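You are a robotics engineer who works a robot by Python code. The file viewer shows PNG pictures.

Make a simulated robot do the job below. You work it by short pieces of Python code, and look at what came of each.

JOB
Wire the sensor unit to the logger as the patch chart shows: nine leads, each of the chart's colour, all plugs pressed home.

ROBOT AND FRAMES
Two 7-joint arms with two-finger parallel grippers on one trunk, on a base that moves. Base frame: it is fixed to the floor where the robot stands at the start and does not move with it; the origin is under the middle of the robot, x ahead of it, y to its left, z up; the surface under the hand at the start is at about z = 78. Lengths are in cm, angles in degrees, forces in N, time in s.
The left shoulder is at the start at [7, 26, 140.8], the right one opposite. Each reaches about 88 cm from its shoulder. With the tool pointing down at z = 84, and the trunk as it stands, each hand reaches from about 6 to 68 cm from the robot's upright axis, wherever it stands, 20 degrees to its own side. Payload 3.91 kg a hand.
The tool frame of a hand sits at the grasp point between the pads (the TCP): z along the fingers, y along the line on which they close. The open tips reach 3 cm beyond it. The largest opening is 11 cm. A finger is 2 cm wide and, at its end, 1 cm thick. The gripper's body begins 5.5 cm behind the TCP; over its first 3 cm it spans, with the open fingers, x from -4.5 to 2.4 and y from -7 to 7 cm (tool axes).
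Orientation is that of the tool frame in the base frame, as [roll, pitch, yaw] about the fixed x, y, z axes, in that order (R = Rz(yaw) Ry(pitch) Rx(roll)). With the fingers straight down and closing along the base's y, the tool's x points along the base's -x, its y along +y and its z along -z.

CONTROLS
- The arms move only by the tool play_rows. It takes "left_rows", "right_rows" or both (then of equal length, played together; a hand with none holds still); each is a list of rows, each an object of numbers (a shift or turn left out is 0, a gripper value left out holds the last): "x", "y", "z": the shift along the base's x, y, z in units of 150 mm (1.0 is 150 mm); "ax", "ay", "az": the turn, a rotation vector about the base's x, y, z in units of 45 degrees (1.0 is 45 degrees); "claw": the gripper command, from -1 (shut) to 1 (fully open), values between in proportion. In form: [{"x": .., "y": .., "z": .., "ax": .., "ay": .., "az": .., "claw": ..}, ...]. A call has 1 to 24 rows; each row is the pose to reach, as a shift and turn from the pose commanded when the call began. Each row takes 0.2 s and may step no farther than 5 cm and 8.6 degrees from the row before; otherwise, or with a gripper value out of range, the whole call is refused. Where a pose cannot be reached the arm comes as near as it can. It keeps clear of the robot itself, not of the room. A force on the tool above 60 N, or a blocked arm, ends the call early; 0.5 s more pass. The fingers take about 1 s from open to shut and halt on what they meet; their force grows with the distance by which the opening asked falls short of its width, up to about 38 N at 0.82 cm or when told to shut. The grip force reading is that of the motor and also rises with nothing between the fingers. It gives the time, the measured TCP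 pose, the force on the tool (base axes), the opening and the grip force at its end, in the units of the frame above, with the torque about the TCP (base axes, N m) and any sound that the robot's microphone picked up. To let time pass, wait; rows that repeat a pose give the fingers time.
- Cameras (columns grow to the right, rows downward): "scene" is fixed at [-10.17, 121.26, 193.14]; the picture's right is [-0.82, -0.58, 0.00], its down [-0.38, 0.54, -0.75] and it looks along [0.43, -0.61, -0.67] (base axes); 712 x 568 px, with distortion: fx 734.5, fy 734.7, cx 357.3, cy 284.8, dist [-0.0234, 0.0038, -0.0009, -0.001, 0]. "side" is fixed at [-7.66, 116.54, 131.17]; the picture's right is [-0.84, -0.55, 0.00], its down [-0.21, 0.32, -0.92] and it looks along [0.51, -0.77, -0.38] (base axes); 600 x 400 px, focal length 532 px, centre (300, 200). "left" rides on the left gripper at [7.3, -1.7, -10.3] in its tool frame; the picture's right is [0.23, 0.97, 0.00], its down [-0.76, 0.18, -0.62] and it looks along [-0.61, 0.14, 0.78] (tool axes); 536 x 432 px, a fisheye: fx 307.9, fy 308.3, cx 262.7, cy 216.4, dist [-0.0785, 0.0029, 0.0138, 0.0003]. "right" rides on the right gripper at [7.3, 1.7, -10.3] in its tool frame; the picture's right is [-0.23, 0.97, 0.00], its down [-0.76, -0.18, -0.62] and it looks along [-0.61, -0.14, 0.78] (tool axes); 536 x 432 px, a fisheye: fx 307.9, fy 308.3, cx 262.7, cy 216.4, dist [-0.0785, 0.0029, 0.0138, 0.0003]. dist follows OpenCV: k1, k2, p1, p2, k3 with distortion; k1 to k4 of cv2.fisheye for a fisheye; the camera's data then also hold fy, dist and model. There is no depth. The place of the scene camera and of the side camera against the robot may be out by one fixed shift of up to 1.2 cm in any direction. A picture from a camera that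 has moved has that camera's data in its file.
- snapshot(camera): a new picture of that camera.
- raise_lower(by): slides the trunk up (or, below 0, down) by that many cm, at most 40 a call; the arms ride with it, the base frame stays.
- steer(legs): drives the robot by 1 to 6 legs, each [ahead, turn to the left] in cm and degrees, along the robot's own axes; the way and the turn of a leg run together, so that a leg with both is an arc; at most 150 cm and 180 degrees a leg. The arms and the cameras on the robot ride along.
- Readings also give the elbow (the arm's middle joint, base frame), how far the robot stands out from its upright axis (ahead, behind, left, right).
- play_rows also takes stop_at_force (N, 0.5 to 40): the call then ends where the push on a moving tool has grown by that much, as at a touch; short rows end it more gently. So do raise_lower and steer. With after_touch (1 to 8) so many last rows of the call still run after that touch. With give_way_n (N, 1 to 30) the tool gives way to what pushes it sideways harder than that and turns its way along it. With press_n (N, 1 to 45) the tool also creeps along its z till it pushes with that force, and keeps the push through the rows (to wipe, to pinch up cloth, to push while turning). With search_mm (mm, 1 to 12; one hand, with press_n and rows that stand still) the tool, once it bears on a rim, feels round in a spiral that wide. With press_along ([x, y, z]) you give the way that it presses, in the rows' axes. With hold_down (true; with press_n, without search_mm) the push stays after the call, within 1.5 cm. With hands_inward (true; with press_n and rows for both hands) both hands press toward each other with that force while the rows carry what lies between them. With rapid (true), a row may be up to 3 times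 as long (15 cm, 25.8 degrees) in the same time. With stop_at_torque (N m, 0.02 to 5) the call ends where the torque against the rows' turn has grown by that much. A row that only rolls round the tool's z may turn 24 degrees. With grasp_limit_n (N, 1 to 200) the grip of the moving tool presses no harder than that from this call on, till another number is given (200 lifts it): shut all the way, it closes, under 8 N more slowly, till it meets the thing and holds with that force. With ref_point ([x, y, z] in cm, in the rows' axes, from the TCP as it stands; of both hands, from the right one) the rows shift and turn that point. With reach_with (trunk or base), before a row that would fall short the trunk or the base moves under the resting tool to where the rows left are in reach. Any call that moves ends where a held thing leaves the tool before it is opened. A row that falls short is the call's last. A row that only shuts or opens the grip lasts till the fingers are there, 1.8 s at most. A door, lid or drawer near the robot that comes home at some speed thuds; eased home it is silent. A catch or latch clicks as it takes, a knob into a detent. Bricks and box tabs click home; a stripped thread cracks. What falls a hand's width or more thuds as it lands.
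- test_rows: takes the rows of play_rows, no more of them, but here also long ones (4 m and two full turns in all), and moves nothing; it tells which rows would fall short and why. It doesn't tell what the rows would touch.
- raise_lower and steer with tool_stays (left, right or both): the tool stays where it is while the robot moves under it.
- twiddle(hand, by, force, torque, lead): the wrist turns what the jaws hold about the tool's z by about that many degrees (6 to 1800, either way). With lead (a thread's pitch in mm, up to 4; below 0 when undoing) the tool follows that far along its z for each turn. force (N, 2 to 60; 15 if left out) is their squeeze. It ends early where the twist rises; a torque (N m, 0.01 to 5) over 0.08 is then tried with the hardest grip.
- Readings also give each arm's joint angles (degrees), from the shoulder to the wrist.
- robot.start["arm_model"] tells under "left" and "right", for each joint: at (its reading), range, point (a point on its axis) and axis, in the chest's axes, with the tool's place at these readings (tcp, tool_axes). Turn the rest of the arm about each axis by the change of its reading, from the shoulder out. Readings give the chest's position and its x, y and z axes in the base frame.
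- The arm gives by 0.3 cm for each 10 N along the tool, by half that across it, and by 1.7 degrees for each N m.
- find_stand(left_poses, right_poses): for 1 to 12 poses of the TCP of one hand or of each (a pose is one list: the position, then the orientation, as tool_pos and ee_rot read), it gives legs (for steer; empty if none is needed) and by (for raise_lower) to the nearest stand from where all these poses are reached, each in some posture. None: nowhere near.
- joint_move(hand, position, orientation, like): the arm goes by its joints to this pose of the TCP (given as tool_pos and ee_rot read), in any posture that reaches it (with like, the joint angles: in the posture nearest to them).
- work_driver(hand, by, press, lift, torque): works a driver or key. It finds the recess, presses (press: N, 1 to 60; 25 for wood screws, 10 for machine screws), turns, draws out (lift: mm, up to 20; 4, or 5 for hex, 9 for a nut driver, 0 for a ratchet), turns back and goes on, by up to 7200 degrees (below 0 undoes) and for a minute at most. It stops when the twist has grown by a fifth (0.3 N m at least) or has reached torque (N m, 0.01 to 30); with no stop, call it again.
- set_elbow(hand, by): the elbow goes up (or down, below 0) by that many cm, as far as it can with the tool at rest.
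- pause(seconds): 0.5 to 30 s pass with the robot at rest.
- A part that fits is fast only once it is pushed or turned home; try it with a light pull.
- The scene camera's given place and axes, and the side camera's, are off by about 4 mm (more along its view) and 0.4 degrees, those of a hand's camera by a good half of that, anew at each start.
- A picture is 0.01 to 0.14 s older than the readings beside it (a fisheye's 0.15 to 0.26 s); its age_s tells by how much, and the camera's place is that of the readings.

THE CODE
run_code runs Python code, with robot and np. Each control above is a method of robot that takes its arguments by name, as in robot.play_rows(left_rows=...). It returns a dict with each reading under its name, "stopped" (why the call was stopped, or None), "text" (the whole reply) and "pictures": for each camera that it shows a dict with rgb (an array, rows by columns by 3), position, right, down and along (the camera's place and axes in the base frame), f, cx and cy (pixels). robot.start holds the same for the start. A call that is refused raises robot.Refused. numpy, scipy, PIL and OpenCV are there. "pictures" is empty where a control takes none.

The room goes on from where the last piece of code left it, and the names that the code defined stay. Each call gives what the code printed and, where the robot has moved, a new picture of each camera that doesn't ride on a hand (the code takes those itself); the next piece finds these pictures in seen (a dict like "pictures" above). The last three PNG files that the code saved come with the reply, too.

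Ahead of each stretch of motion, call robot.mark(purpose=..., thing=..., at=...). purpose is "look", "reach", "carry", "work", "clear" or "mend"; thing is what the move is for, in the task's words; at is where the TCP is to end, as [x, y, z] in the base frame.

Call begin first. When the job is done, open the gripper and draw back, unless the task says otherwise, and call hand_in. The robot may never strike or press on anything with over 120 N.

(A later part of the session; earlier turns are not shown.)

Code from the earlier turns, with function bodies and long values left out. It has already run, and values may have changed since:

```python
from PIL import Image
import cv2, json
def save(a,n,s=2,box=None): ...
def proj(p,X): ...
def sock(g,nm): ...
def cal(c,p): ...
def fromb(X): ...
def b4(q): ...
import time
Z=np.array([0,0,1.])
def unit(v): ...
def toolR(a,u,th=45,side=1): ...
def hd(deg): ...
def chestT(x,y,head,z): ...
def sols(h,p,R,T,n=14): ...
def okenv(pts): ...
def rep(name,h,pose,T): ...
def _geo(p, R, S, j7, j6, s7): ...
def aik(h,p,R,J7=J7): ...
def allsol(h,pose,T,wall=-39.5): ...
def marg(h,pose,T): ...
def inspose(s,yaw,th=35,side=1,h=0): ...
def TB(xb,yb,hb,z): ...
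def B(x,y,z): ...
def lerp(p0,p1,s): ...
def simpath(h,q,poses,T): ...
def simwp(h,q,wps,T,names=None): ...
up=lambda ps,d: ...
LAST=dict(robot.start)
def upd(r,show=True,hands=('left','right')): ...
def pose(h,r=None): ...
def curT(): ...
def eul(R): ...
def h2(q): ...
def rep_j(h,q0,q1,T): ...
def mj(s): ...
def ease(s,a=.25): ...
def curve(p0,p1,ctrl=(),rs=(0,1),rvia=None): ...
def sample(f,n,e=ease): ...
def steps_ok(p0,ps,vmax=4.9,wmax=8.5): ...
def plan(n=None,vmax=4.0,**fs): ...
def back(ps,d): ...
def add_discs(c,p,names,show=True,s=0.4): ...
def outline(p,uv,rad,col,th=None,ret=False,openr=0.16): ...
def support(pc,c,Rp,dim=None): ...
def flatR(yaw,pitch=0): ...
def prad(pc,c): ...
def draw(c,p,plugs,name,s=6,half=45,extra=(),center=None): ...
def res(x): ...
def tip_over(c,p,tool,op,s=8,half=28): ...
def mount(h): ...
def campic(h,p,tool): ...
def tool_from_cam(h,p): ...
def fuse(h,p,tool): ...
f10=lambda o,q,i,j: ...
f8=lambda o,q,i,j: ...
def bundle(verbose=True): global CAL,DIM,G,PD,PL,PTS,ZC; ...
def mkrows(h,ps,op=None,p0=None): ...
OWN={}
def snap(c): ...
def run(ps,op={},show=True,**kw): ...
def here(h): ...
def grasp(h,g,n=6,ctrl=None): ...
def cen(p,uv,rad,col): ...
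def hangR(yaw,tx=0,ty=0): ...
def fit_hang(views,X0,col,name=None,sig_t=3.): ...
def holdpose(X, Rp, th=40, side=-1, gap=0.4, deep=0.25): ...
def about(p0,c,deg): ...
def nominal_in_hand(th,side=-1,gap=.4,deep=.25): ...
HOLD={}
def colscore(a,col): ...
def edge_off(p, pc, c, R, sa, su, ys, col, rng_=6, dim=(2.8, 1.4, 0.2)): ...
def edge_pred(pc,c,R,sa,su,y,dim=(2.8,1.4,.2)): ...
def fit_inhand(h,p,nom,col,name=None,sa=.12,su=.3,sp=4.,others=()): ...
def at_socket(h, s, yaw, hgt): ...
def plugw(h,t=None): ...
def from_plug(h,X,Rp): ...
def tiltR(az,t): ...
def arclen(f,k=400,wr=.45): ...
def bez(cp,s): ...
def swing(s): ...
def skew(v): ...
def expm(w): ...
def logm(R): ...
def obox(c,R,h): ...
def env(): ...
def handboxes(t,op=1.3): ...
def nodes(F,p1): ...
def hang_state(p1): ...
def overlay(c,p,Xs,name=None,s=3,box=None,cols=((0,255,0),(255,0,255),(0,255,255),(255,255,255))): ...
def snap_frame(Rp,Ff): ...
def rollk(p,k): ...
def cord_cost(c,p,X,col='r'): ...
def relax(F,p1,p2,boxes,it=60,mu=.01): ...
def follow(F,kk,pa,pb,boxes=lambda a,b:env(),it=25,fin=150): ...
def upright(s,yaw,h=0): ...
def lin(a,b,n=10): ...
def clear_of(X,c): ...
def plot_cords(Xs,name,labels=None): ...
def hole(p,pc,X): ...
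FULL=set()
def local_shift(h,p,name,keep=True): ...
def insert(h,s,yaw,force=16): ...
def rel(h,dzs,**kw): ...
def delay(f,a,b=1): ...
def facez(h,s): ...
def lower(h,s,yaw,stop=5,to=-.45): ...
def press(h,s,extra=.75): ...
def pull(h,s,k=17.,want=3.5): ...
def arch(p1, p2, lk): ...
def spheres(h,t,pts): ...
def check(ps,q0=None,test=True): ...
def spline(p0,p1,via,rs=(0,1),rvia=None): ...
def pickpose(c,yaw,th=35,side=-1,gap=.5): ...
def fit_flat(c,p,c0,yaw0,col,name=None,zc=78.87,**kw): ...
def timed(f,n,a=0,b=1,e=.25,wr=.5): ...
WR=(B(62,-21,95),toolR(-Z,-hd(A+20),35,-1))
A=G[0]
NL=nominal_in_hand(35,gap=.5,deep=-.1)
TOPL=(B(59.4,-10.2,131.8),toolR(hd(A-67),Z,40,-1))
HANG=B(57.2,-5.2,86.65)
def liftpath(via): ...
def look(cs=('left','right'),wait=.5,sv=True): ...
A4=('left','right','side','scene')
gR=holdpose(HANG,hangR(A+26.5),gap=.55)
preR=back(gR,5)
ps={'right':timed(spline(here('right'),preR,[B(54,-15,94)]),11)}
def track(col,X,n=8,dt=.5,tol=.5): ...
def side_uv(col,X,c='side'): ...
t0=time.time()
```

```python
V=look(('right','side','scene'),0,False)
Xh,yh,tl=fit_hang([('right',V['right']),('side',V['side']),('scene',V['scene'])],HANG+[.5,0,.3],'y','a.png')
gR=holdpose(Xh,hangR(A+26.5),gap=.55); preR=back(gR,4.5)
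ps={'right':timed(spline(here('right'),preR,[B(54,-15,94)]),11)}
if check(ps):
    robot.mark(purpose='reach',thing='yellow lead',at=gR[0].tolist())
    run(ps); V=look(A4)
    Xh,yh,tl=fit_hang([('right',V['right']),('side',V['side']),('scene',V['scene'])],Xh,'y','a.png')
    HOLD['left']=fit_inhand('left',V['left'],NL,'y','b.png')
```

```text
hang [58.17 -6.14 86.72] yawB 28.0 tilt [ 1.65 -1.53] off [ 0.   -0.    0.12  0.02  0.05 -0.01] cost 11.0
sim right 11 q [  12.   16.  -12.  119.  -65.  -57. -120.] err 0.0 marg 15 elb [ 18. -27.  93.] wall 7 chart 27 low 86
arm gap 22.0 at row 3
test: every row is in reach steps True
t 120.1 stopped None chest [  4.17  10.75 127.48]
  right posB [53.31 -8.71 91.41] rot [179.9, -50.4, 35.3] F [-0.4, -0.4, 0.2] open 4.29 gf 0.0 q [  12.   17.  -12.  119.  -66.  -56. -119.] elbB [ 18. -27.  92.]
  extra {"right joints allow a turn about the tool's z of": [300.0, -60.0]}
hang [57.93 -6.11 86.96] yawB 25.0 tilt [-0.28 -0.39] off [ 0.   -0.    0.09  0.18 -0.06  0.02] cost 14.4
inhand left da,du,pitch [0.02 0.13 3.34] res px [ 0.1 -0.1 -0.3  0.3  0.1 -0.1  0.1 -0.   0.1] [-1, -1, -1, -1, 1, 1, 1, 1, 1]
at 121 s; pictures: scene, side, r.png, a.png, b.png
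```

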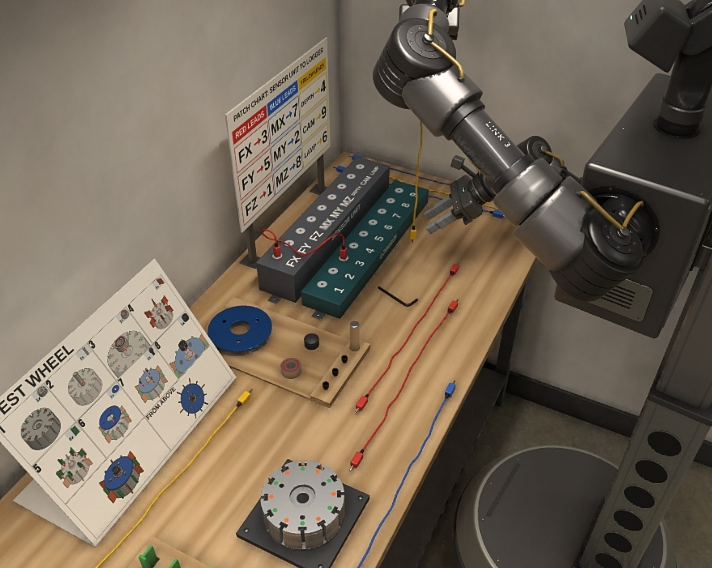

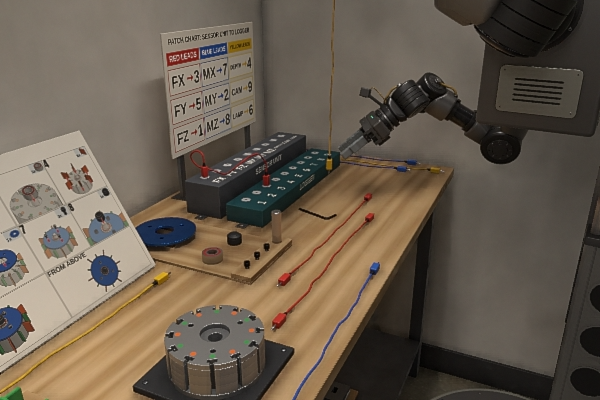

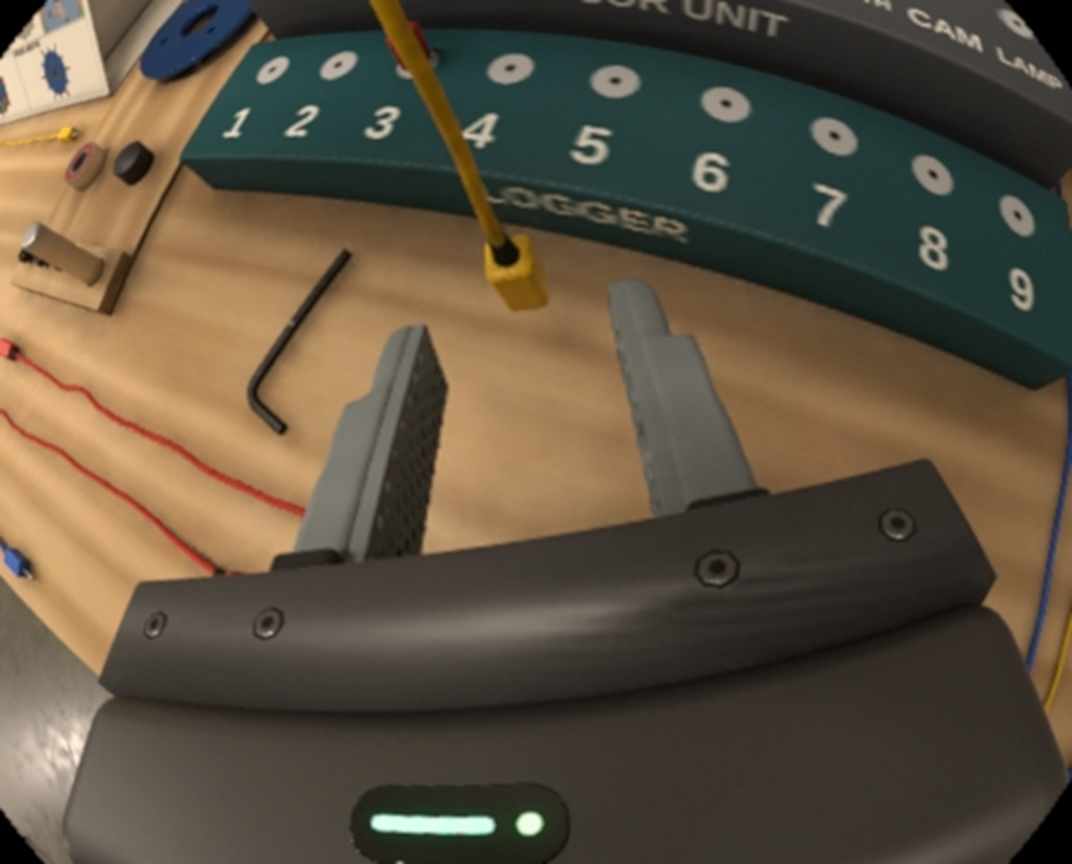

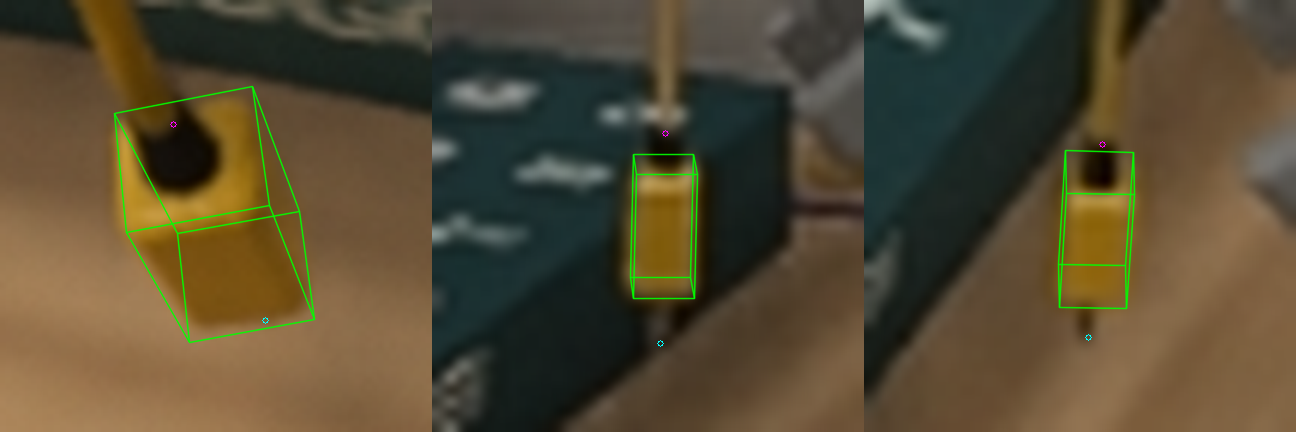

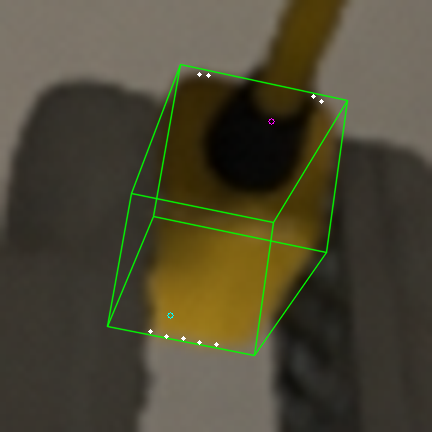

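```python
Xh=B(58.02,-6.12,86.85); gR=holdpose(Xh,hangR(A+26),gap=.55); grasp('right',gR,5,ctrl=[])
V=look(A4,.5,False); NR=nominal_in_hand(40,gap=.55)
HOLD['right']=fit_inhand('right',V['right'],NR,'y','a.png',others=[('side',V['side']),('scene',V['scene'])])
HOLD['left']=fit_inhand('left',V['left'],NL,'y',sa=.25,su=.1,sp=1.2)
def start_cord(h1='left',h2='right'):
    p1=plugw(h1); F=hang_state(p1); k=snap_frame(plugw(h2)[1],F[-1]); return relax(F,p1,rollk(plugw(h2),k),env(),60),k
def simcord(F,kk,t1,t2,h1='left',h2='right',it=18,fin=120,sub=2):
    # t1,t2: lists of tool poses
    for i in range(len(t1)):
        for s in np.linspace(0,1,sub+1)[1:]:
            a_=lerp(t1[max(i-1,0)],t1[i],s); b_=lerp(t2[max(i-1,0)],t2[i],s)
            F=relax(F,plugw(h1,a_),rollk(plugw(h2,b_),kk),env()+handboxes(a_)+handboxes(b_),it)
    F=relax(F,plugw(h1,a_),rollk(plugw(h2,b_),kk),env()+handboxes(a_)+handboxes(b_),fin); return F,nodes(F,plugw(h1,a_))
FH,kk=start_cord(); L4=sock(G,'L4'); S7=sock(G,'S7')
o1=[];o2=[];lb=[]
for hy,w_,y2 in((0,(80,-22,95),15),(10,(80,-24,95),20),(-10,(76,-22,92),10)):
    hl=at_socket('left',L4,hy,3.2); wr=at_socket('right',B(*w_),y2,0)
    tl_=timed(curve(here('left'),hl,[B(64,-2,120),B(68,2,104)]),24,e=.22,wr=1.5); tr_=timed(curve(here('right'),wr,[B(62,-16,94)]),24,0,.8)
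    check({'left':tl_,'right':tr_})
    F,X=simcord(FH,kk,tl_,tr_); o1.append(X); lb.append((hy,w_,y2)); print('clear',clear_of(X,plugw('left',hl)[0]))
    il=at_socket('left',L4,hy,0); hr=at_socket('right',S7,y2,3)
    F,X=simcord(F,kk,lin(hl,il,3)+[il]*8,[wr]*3+lin(wr,hr,8)); o2.append(X); print('clear',clear_of(X,plugw('right',hr)[0]))
plot_cords(o1,'b.png',lb); plot_cords(o2,'c.png',lb)
```

```text
t 123.0 stopped None chest [  4.18  10.77 127.47]
  right posB [56.22 -6.83 88.79] rot [-180.0, -50.2, 33.9] F [-0.8, -0.6, -0.1] open 1.27 gf 38.3 q [  11.   12.  -14.  111.  -49.  -57. -137.] elbB [ 18. -25.  92.]
  extra {'left_mean force': [0.0, -0.18, -0.33], 'right_mean force': [0.07, 0.24, 0.23], "right joints allow a turn about the tool's z of": [80.0, -60.0]}
inhand right da,du,pitch [0.01 0.1  1.93] res px [-0.2 -0.2  0.5 -0.  -0.1 -0.   0.2] [-1, -1, -1, 1, 1, 1, 1]
inhand left da,du,pitch [ 0.29 -0.01  1.66] res px [ 0.5  0.2 -0.3 -0.   0.7 -0.1  0.  -0.  -0. ] [-1, -1, -1, -1, 1, 1, 1, 1, 1]
sim left 24 q [  86.  -23. -140.   62.  -54.  -35.   12.] err 0.0 marg 0 elb [ 46.  16. 123.] wall 33 chart 20 low 93
sim right 24 q [  48.   16.  -11.   65.  -52.  -48. -139.] err 0.0 marg 20 elb [ 36. -29. 106.] wall 10 chart 11 low 85
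arm gap 11.1 at row 17
test: every row is in reach steps True
clear 99
clear 7.994081706988959
sim left 24 q [  78.  -23. -124.   48.  -64.  -43.    4.] err 0.0 marg 0 elb [ 45.  15. 119.] wall 33 chart 20 low 93
sim right 24 q [  51.   19.  -10.   59.  -56.  -42. -143.] err 0.0 marg 18 elb [ 37. -31. 107.] wall 6 chart 11 low 85
arm gap 12.4 at row 17
test: every row is in reach steps True
clear 99
clear 7.400000918444183
sim left 24 q [  91.  -21. -147.   72.  -41.  -37.    8.] err 0.0 marg 0 elb [ 47.  17. 125.] wall 33 chart 20 low 93
sim right 24 q [  39.   17.  -10.   77.  -48.  -53. -136.] err 0.0 marg 23 elb [ 32. -29. 101.] wall 11 chart 15 low 85
arm gap 10.4 at row 18
test: every row is in reach steps True
clear 99
clear 8.256126776072849
at 124 s; pictures: scene, side, a.png, b.png, c.png
```

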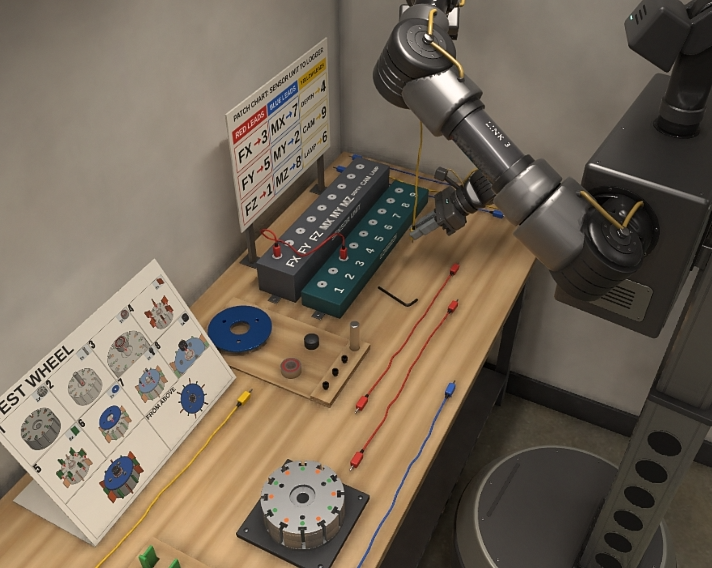

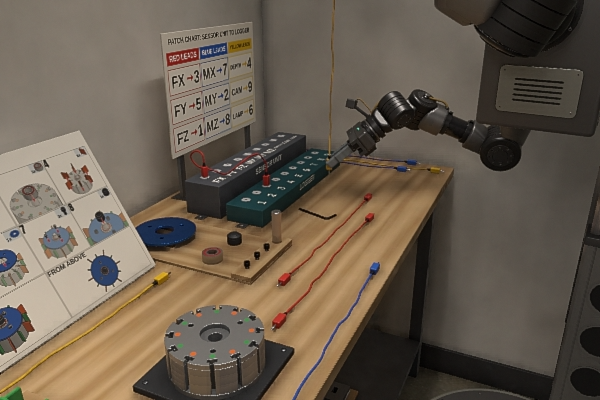

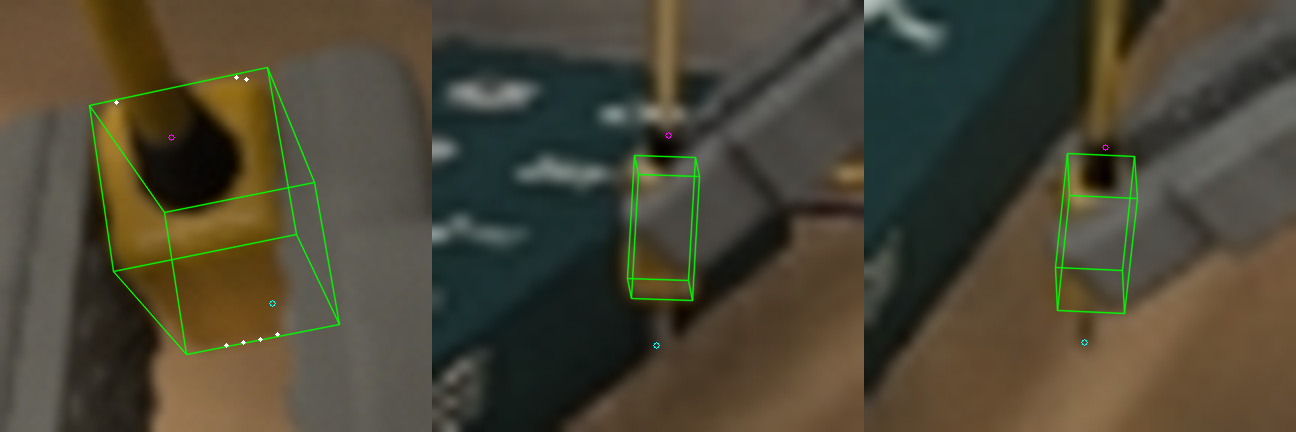

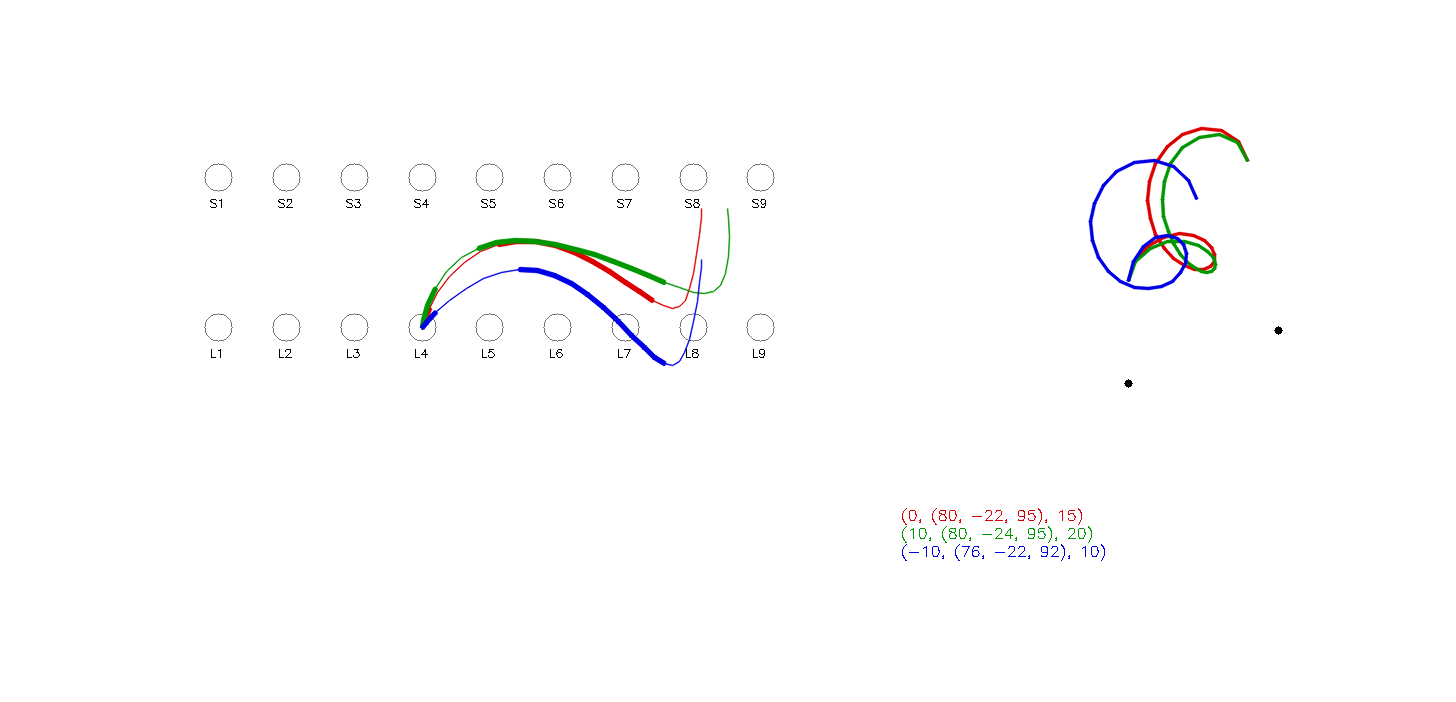

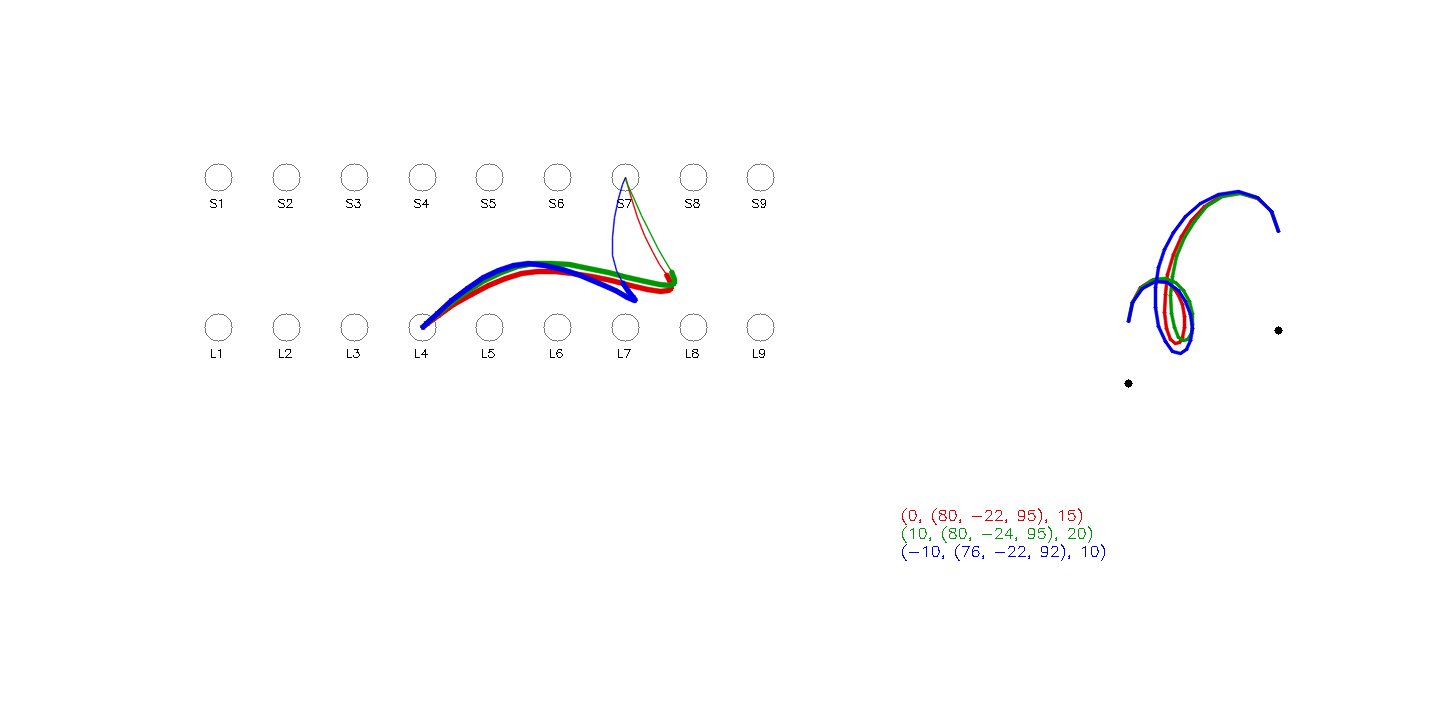

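```python
def cord_hand_gap(X,t,skip=3):
    g=99
    for c,R,hh in handboxes(t)+[obox(t[0]+t[1]@np.array([7.3,0,-10.3]),t[1],(2,3.5,2))]:
        g=min(g,np.linalg.norm(np.maximum(np.abs((X-c)@R)-hh,0),axis=1).min())
    return g
HOLD['right']=fit_inhand('right',V['right'],NR,'y',sp=1.5)
o1=[];o2=[];lb=[]
for y2,mid,hy in((15,(68,0,120),0),(25,(68,0,120),0),(15,(70,2,118),-10)):
    hr=at_socket('right',S7,y2,3.2); ml=(B(*mid),toolR(hd(A-75),Z,40,-1))
    tr_=timed(curve(here('right'),hr,[B(62,-10,95),B(78,-16,97)]),16); tl_=timed(curve(here('left'),ml,[B(63,-6,130)]),16)
    print('--',y2,mid,hy,[round(np.linalg.norm(plugw('left',a)[0]-plugw('right',b)[0])) for a,b in zip(tl_,tr_)]); check({'left':tl_,'right':tr_}); q1_=check.q
    F,X=simcord(FH,kk,tl_,tr_); o1.append(X); lb.append((y2,mid,hy)); print('gap to right hand',cord_hand_gap(X,hr))
    ir=at_socket('right',S7,y2,0); F,X=simcord(F,kk,[ml]*3,lin(hr,ir,3)); print('gap',cord_hand_gap(X,ir))
    hl=at_socket('left',L4,hy,3.2); t2=timed(curve(ml,hl,[B(68,2,104)]),22,wr=1.5); gaps=[]
    for t in t2:
        F=relax(F,plugw('left',t),rollk(plugw('right',ir),kk),env()+handboxes(t),40); gaps.append(round(cord_hand_gap(nodes(F,plugw('left',t)),t),1))
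    F=relax(F,plugw('left',t),rollk(plugw('right',ir),kk),env(),150); o2.append(nodes(F,plugw('left',t))); print(gaps)
    check({'left':t2},q1_,False)
plot_cords(o1,'b.png',lb); plot_cords(o2,'c.png',lb)
```

```text
inhand right da,du,pitch [0.04 0.09 1.67] res px [-0.1 -0.1  0.6 -0.  -0.   0.   0.2] [-1, -1, -1, 1, 1, 1, 1]
-- 15 (68, 0, 120) 0 [43, 42, 41, 39, 37, 35, 34, 33, 32, 31, 31, 31, 32, 33, 33, 33]
sim left 16 q [105.  11. -91.  74. -55.  15.  93.] err 0.0 marg 20 elb [ 51.  36. 137.] wall 33 chart 18 low 121
sim right 16 q [  48.   10.  -18.   56.  -36.  -43. -149.] err 0.0 marg 23 elb [ 37. -25. 104.] wall 14 chart 8 low 85
arm gap 15.2 at row 11
test: every row is in reach steps True
gap to right hand 1.3938589952903744
gap 1.3939293618568172
[np.float64(1.6), np.float64(1.6), np.float64(1.6), np.float64(1.6), np.float64(1.6), np.float64(1.6), np.float64(1.6), np.float64(1.6), np.float64(1.6), np.float64(1.6), np.float64(1.6), np.float64(1.6), np.float64(1.6), np.float64(1.6), np.float64(1.6), np.float64(1.6), np.float64(1.6), np.float64(1.6), np.float64(1.6), np.float64(1.6), np.float64(1.6), np.float64(1.6)]
sim left 22 q [  86.  -23. -140.   62.  -54.  -35.   12.] err 0.0 marg 0 elb [ 46.  16. 123.] wall 38 chart 18 low 93
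arm gap 7.5 at row 16
-- 25 (68, 0, 120) 0 [43, 42, 41, 39, 37, 35, 34, 33, 32, 31, 31, 31, 32, 33, 33, 33]
sim left 16 q [105.  11. -91.  74. -55.  15.  93.] err 0.0 marg 20 elb [ 51.  36. 137.] wall 33 chart 18 low 121
sim right 16 q [  52.   11.  -16.   48.  -45.  -36. -154.] err 0.0 marg 18 elb [ 39. -26. 107.] wall 13 chart 8 low 86
arm gap 16.3 at row 10
test: every row is in reach steps True
gap to right hand 1.394136531580435
gap 1.3944540057483652
[np.float64(1.6), np.float64(1.6), np.float64(1.6), np.float64(1.6), np.float64(1.6), np.float64(1.6), np.float64(1.6), np.float64(1.6), np.float64(1.6), np.float64(1.6), np.float64(1.6), np.float64(1.6), np.float64(1.6), np.float64(1.6), np.float64(1.6), np.float64(1.6), np.float64(1.6), np.float64(1.6), np.float64(1.6), np.float64(1.6), np.float64(1.6), np.float64(1.6)]
sim left 22 q [  86.  -23. -140.   62.  -54.  -35.   12.] err 0.0 marg 0 elb [ 46.  16. 123.] wall 38 chart 18 low 93
arm gap 8.5 at row 16
-- 15 (70, 2, 118) -10 [43, 42, 41, 38, 36, 35, 33, 32, 31, 30, 30, 30, 31, 31, 32, 32]
sim left 16 q [103.  13. -92.  71. -54.  16.  89.] err 0.0 marg 20 elb [ 51.  37. 136.] wall 33 chart 16 low 119
sim right 16 q [  48.   10.  -18.   56.  -36.  -43. -149.] err 0.0 marg 23 elb [ 37. -25. 104.] wall 14 chart 8 low 85
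arm gap 15.8 at row 10
test: every row is in reach steps True
gap to right hand 1.3937839580385358
gap 1.3938609623604945
[np.float64(1.6), np.float64(1.6), np.float64(1.6), np.float64(1.6), np.float64(1.6), np.float64(1.6), np.float64(1.6), np.float64(1.6), np.float64(1.6), np.float64(1.6), np.float64(1.6), np.float64(1.6), np.float64(1.6), np.float64(1.6), np.float64(1.6), np.float64(1.6), np.float64(1.6), np.float64(1.6), np.float64(1.6), np.float64(1.6), np.float64(1.6), np.float64(1.6)]
sim left 22 q [  91.  -21. -147.   72.  -41.  -37.    8.] err 0.0 marg 0 elb [ 47.  17. 125.] wall 40 chart 16 low 93
arm gap 8.8 at row 16
at 124 s; pictures: scene, side, b.png, c.png
```

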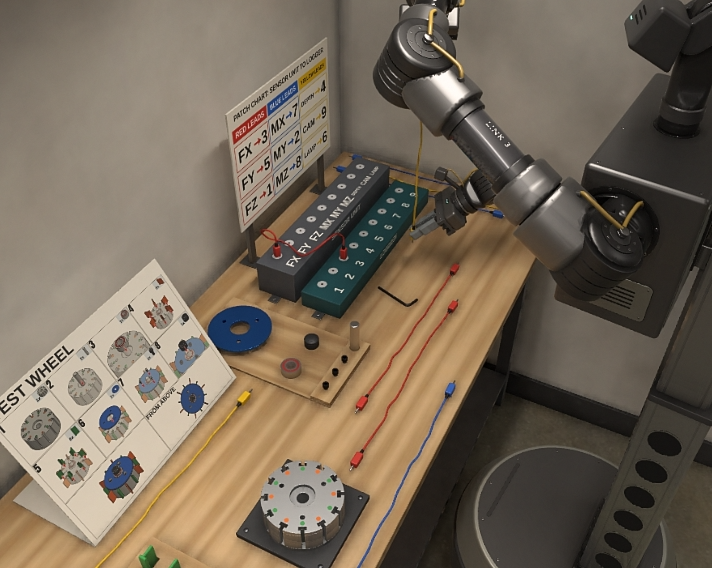

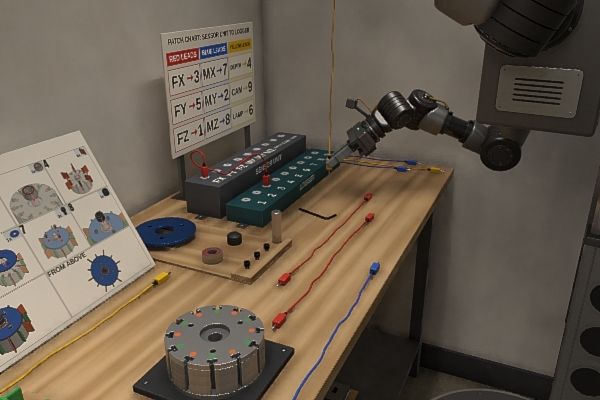

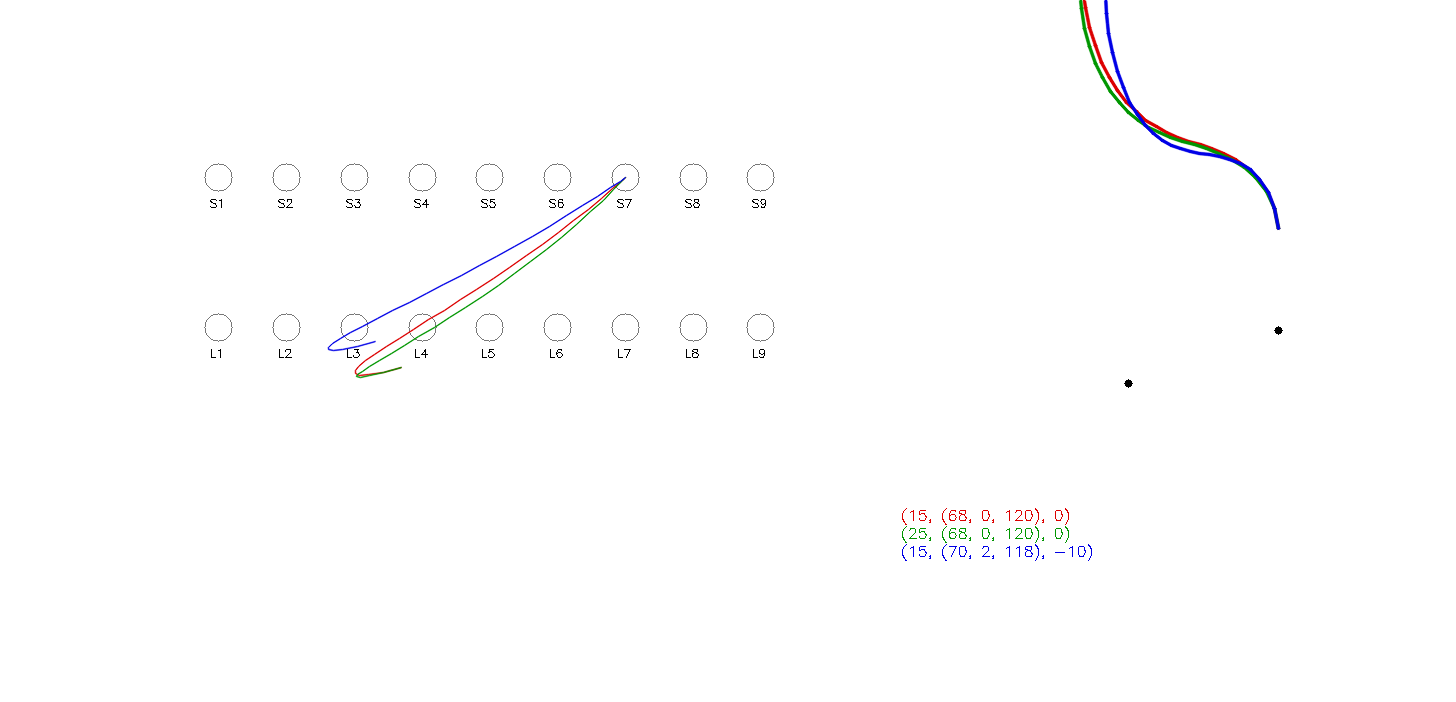

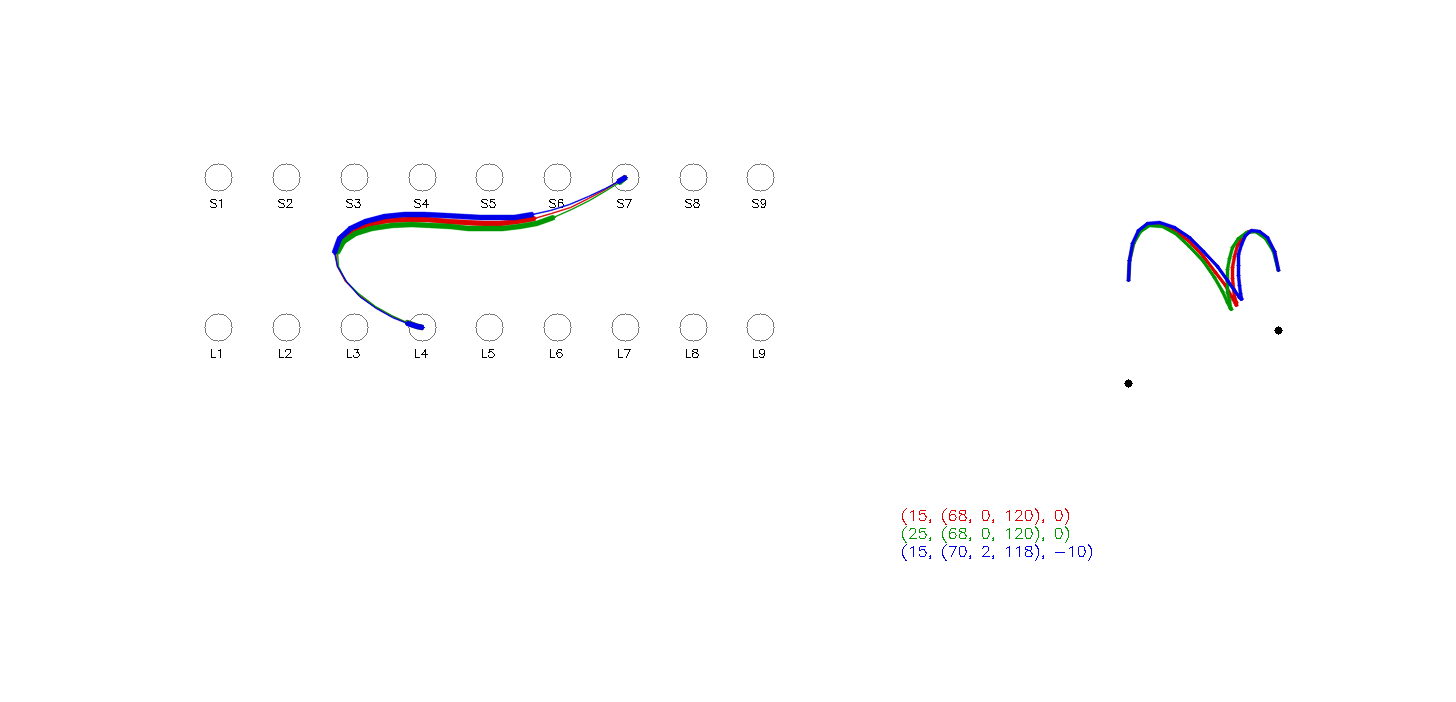

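```python
YR=20; hr=at_socket('right',S7,YR,3.3); ml=(B(68,0,122),toolR(hd(A-75),Z,40,-1))
ps={'right':timed(curve(here('right'),hr,[B(62,-10,95),B(78,-16,97)]),15),'left':timed(curve(here('left'),ml,[B(63,-6,130)]),15)}
def views_of(h,V,s,name='a.png'):
    o='left' if h=='right' else 'right'; pw=plugw(h)
    Image.fromarray(np.hstack([draw(h,V[h],[pw],None,5,45,[s]),draw('side',V['side'],[pw],None,9,25,[s]),draw('scene',V['scene'],[pw],None,9,25,[s]),draw(o,V[o],[pw],None,9,25,[s])])).save(name)
if check(ps):
    robot.mark(purpose='carry',thing='yellow lead to DEPTH',at=at_socket('right',S7,YR,0)[0].tolist())
    run(ps); V=look(A4)
    HOLD['right']=fit_inhand('right',V['right'],NR,'y',sp=1.5); s=local_shift('right',V['right'],'S7'); views_of('right',V,s)
```

```text
sim left 15 q [107.  11. -90.  72. -56.  17.  93.] err 0.0 marg 20 elb [ 50.  36. 138.] wall 33 chart 18 low 123
sim right 15 q [  49.   11.  -16.   53.  -41.  -40. -151.] err 0.0 marg 21 elb [ 38. -25. 105.] wall 14 chart 8 low 86
arm gap 16.6 at row 9
test: every row is in reach steps True
t 126.7 stopped None chest [  4.25  10.82 127.41]
  right posB [ 80.51 -16.66  93.16] rot [179.7, -48.0, 28.9] F [0.1, -0.5, -0.3] open 1.27 gf 37.6 q [  50.   11.  -17.   52.  -41.  -40. -151.] elbB [ 38. -25. 106.]
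  left posB [ 67.95   0.16 121.91] rot [179.9, 39.9, 113.2] F [-0.2, 1.8, -1.0] open 1.25 gf 37.6 q [106.  11. -90.  73. -56.  16.  93.] elbB [ 51.  36. 138.]
  extra {"left joints allow a turn about the tool's z of": [300.0, -90.0], "right joints allow a turn about the tool's z of": [170.0, -120.0]}
inhand right da,du,pitch [0.04 0.1  2.46] res px [ 0.4 -0.4  0.3  0.   0.1  0.1 -1.7  3.6] [-1, -1, -1, 1, 1, 1, 1, 1]
local S7 [-0.12  0.1   0.04] [('L1', [0.1, -0.1]), ('L2', [0.1, -0.1]), ('S4', [0.1, -0.1]), ('S5', [0.2, -0.1]), ('S6', [0.1, -0.0]), ('S9', [-0.1, 0.1])]
at 127 s; pictures: scene, side, l.png, r.png, a.png
```

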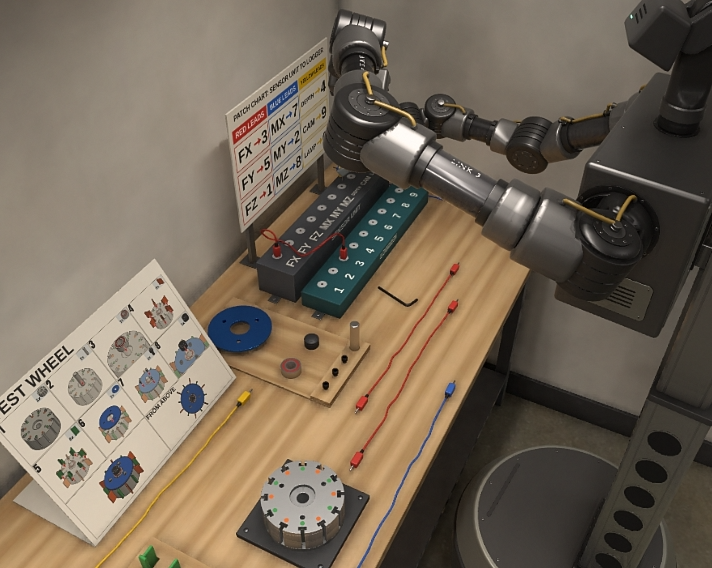

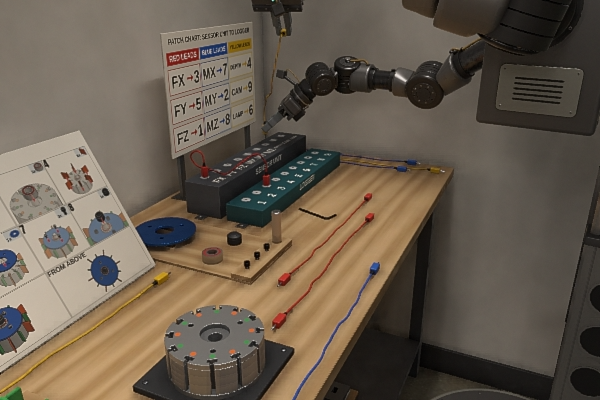

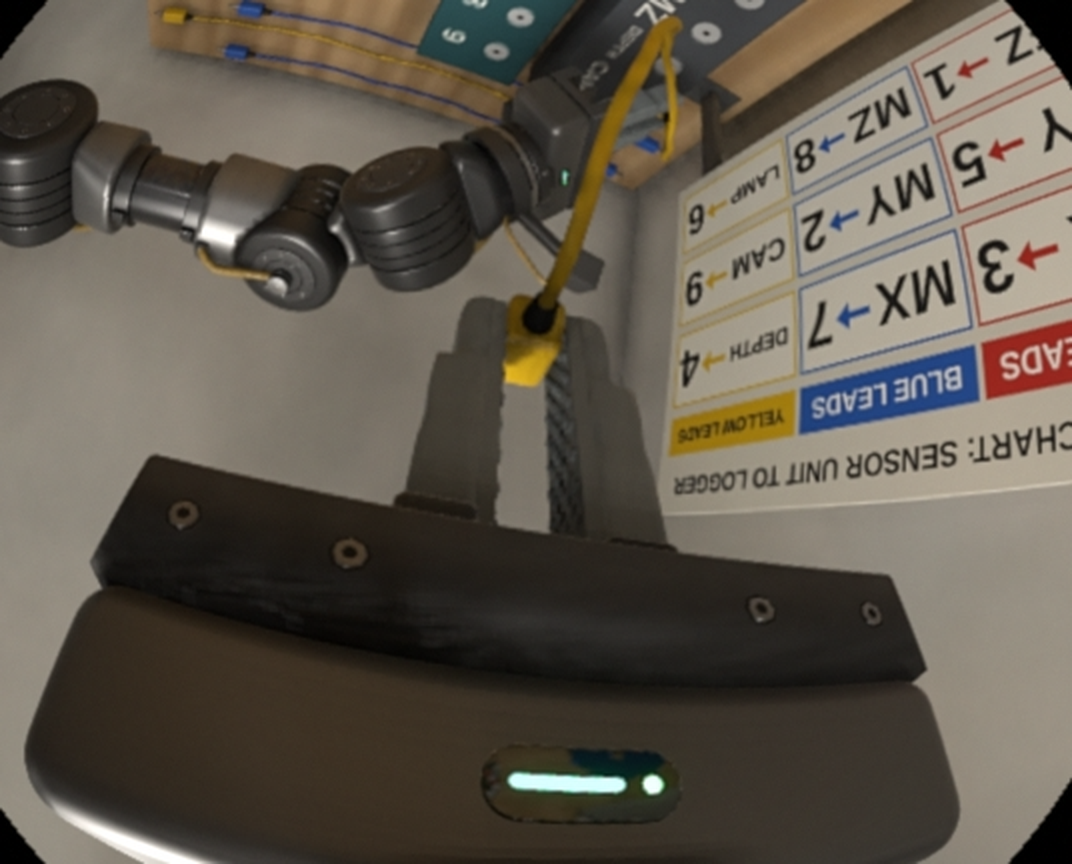

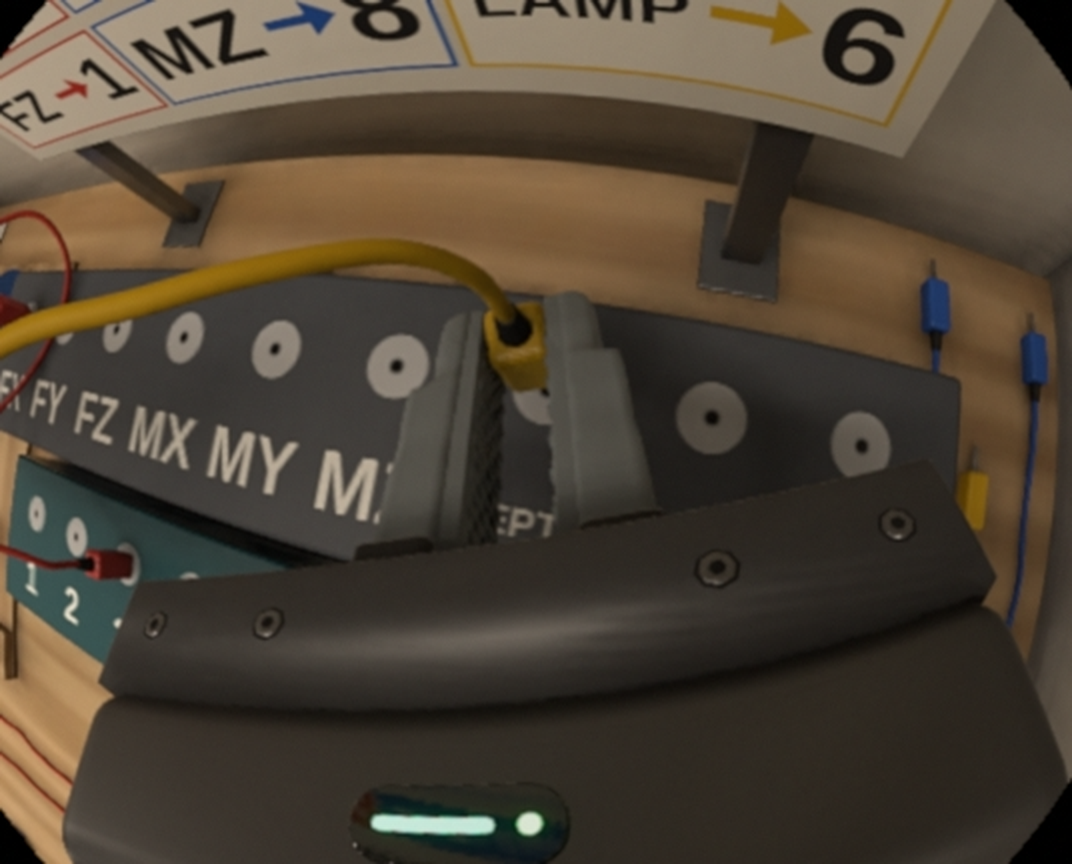

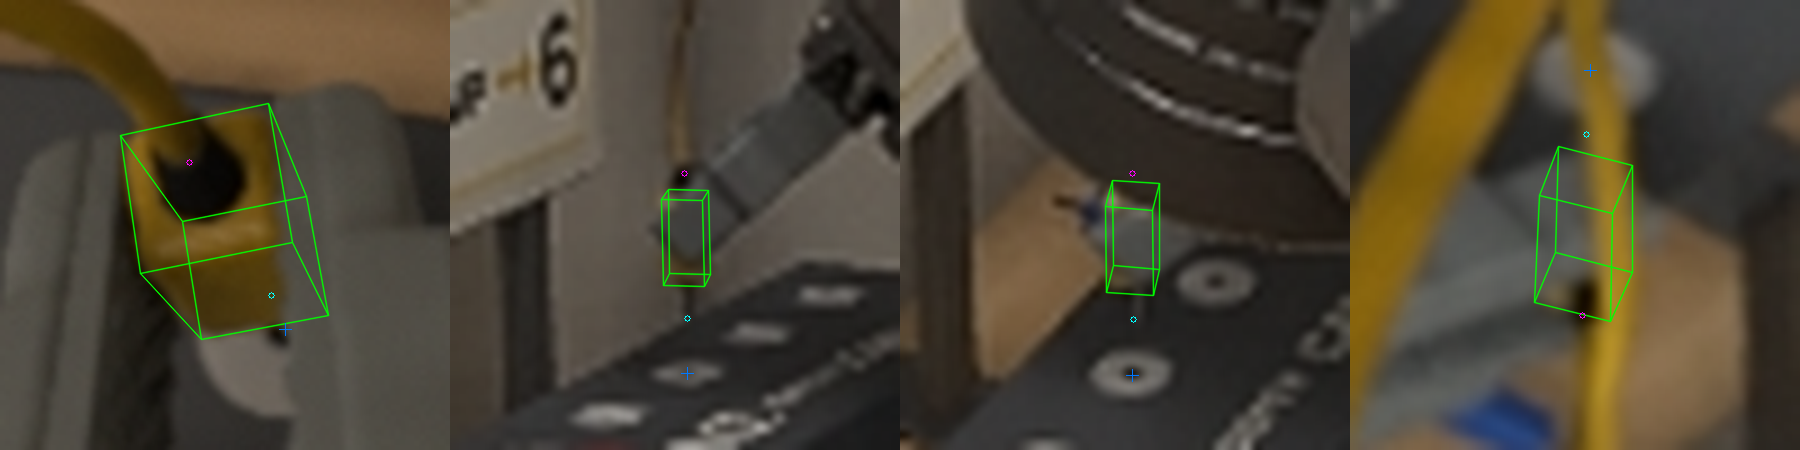

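```python
HOLD['right']=fit_inhand('right',V['right'],NR,'y',sp=.5)
def plug_in(h,s,yaw,name):
    r=lower(h,s,yaw); f=facez(h,s)[2]
    if f>.8: print('ON THE RIM'); return False
    heard=r.get('heard')
    r=press(h,s,.95); heard=heard or r.get('heard')
    if not heard: print('NO SNAP'); return False
    z0=facez(h,s)[2]; r=pull(h,s); ok=r[h+'_contact_force'][2]<-1.8 and facez(h,s)[2]-z0<.2
    if ok: FULL.add(name)
    print('held' if ok else 'CHECK PULL'); return ok
robot.mark(purpose='work',thing='yellow plug into DEPTH',at=at_socket('right',s,YR,0)[0].tolist())
plug_in('right',s,YR,'S7')
```

```text
inhand right da,du,pitch [0.22 0.04 0.65] res px [ 0.1  0.9  0.3  0.4  0.4 -0.4] [-1, -1, 1, 1, 1, 1]
lower: face [ 0.11 -0.08  0.3 ] F [-0.3, -0.2, -1.0] heard None | stopped in row 7 (right hand): the force on the tool changed by as much as was asked; the commanded pose now lies on the row's line, as far along as the tool got
press: face [ 0.15 -0.23 -0.23] F [-0.3, -2.4, 10.7] heard snap | None
pull: face [ 0.16 -0.21 -0.24] F [0.66, -1.18, -1.22] [1.0, -2.3, -2.0] heard None
held
at 131 s; pictures: scene, side
```

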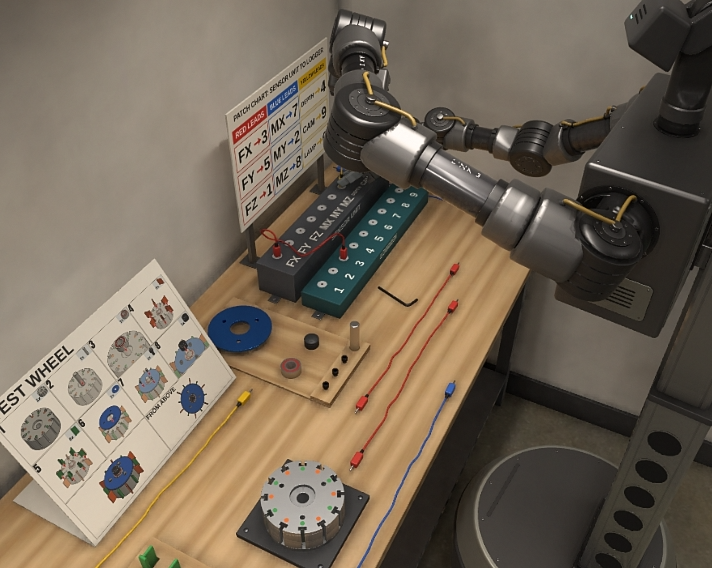

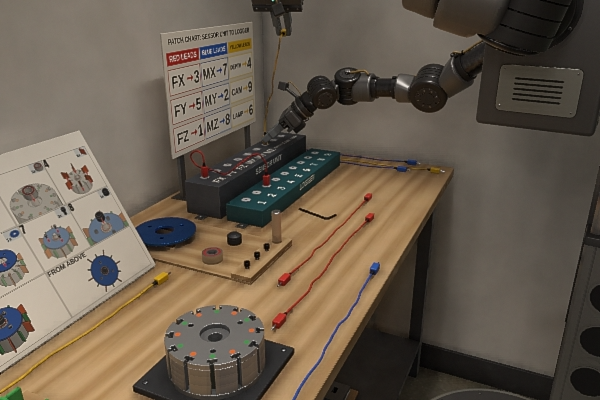

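```python
BIAS={'right':fromb([.06,-.12,0]),'left':np.zeros(3)}
YL=-8; hl=at_socket('left',L4,YL,3.3); p0=here('right'); n=23
ps={'right':[p0]+timed(spline(p0,WR,[back(p0,7)[0]+Z*1.2],rs=(.2,1)),n,0,.55),'left':[here('left')]+timed(curve(here('left'),hl,[B(68,2,105)]),n,0,1,e=.2,wr=1.5)}
if check(ps):
    robot.mark(purpose='carry',thing='yellow lead to logger 4',at=at_socket('left',L4,YL,0)[0].tolist())
    run(ps,{'right':[2.7]*6+list(np.linspace(2.7,4.2,n-5))}); V=look(A4)
    HOLD['left']=fit_inhand('left',V['left'],NL,'y',sa=.25,su=.1,sp=.5); s=local_shift('left',V['left'],'L4'); views_of('left',V,s)
```

```text
sim left 24 q [  91.  -22. -147.   70.  -44.  -36.   11.] err 0.0 marg 0 elb [ 47.  17. 125.] wall 39 chart 18 low 93
sim right 24 q [  21.   26.   -5.  105.  -59.  -43. -124.] err 0.0 marg 21 elb [ 22. -33.  97.] wall 6 chart 8 low 90
arm gap 11.1 at row 20
test: every row is in reach steps True
t 137.1 stopped None chest [  4.19  10.87 127.83]
  right posB [ 61.87 -20.99  95.26] rot [-179.8, -54.8, 28.2] F [-1.0, -0.9, -0.7] open 4.21 gf 0.1 q [  21.   25.   -4.  105.  -60.  -44. -124.] elbB [ 22. -33.  97.]
  left posB [68.36 -0.   89.07] rot [179.8, -53.2, 0.6] F [-0.6, 0.4, -0.5] open 1.29 gf 38.0 q [  82.  -11. -125.   69.  -46.  -49.  -12.] elbB [ 49.  22. 121.]
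  extra {"left joints allow a turn about the tool's z of": [180.0, -290.0], "right joints allow a turn about the tool's z of": [310.0, -60.0]}
inhand left da,du,pitch [ 0.3  -0.03  0.22] res px [ 0.1 -0.1  0.4  0.5  0.  -0.   0.1 -0.1] [-1, -1, -1, 1, 1, 1, 1, 1]
local L4 [-0.01  0.14 -0.01] [('L1', [0.0, 0.0]), ('L2', [0.1, 0.0]), ('L5', [0.1, 0.0]), ('L6', [0.0, -0.0]), ('L7', [-0.0, 0.0]), ('L8', [-0.1, -0.1]), ('L9', [-0.1, -0.0]), ('S2', [0.0, -0.1]), ('S3', [-0.0, -0.1]), ('S5', [-0.0, -0.0]), ('S6', [-0.0, -0.0]), ('S8', [-0.1, -0.1]), ('S9', [0.0, 0.0])]
at 138 s; pictures: scene, side, l.png, r.png, a.png
```

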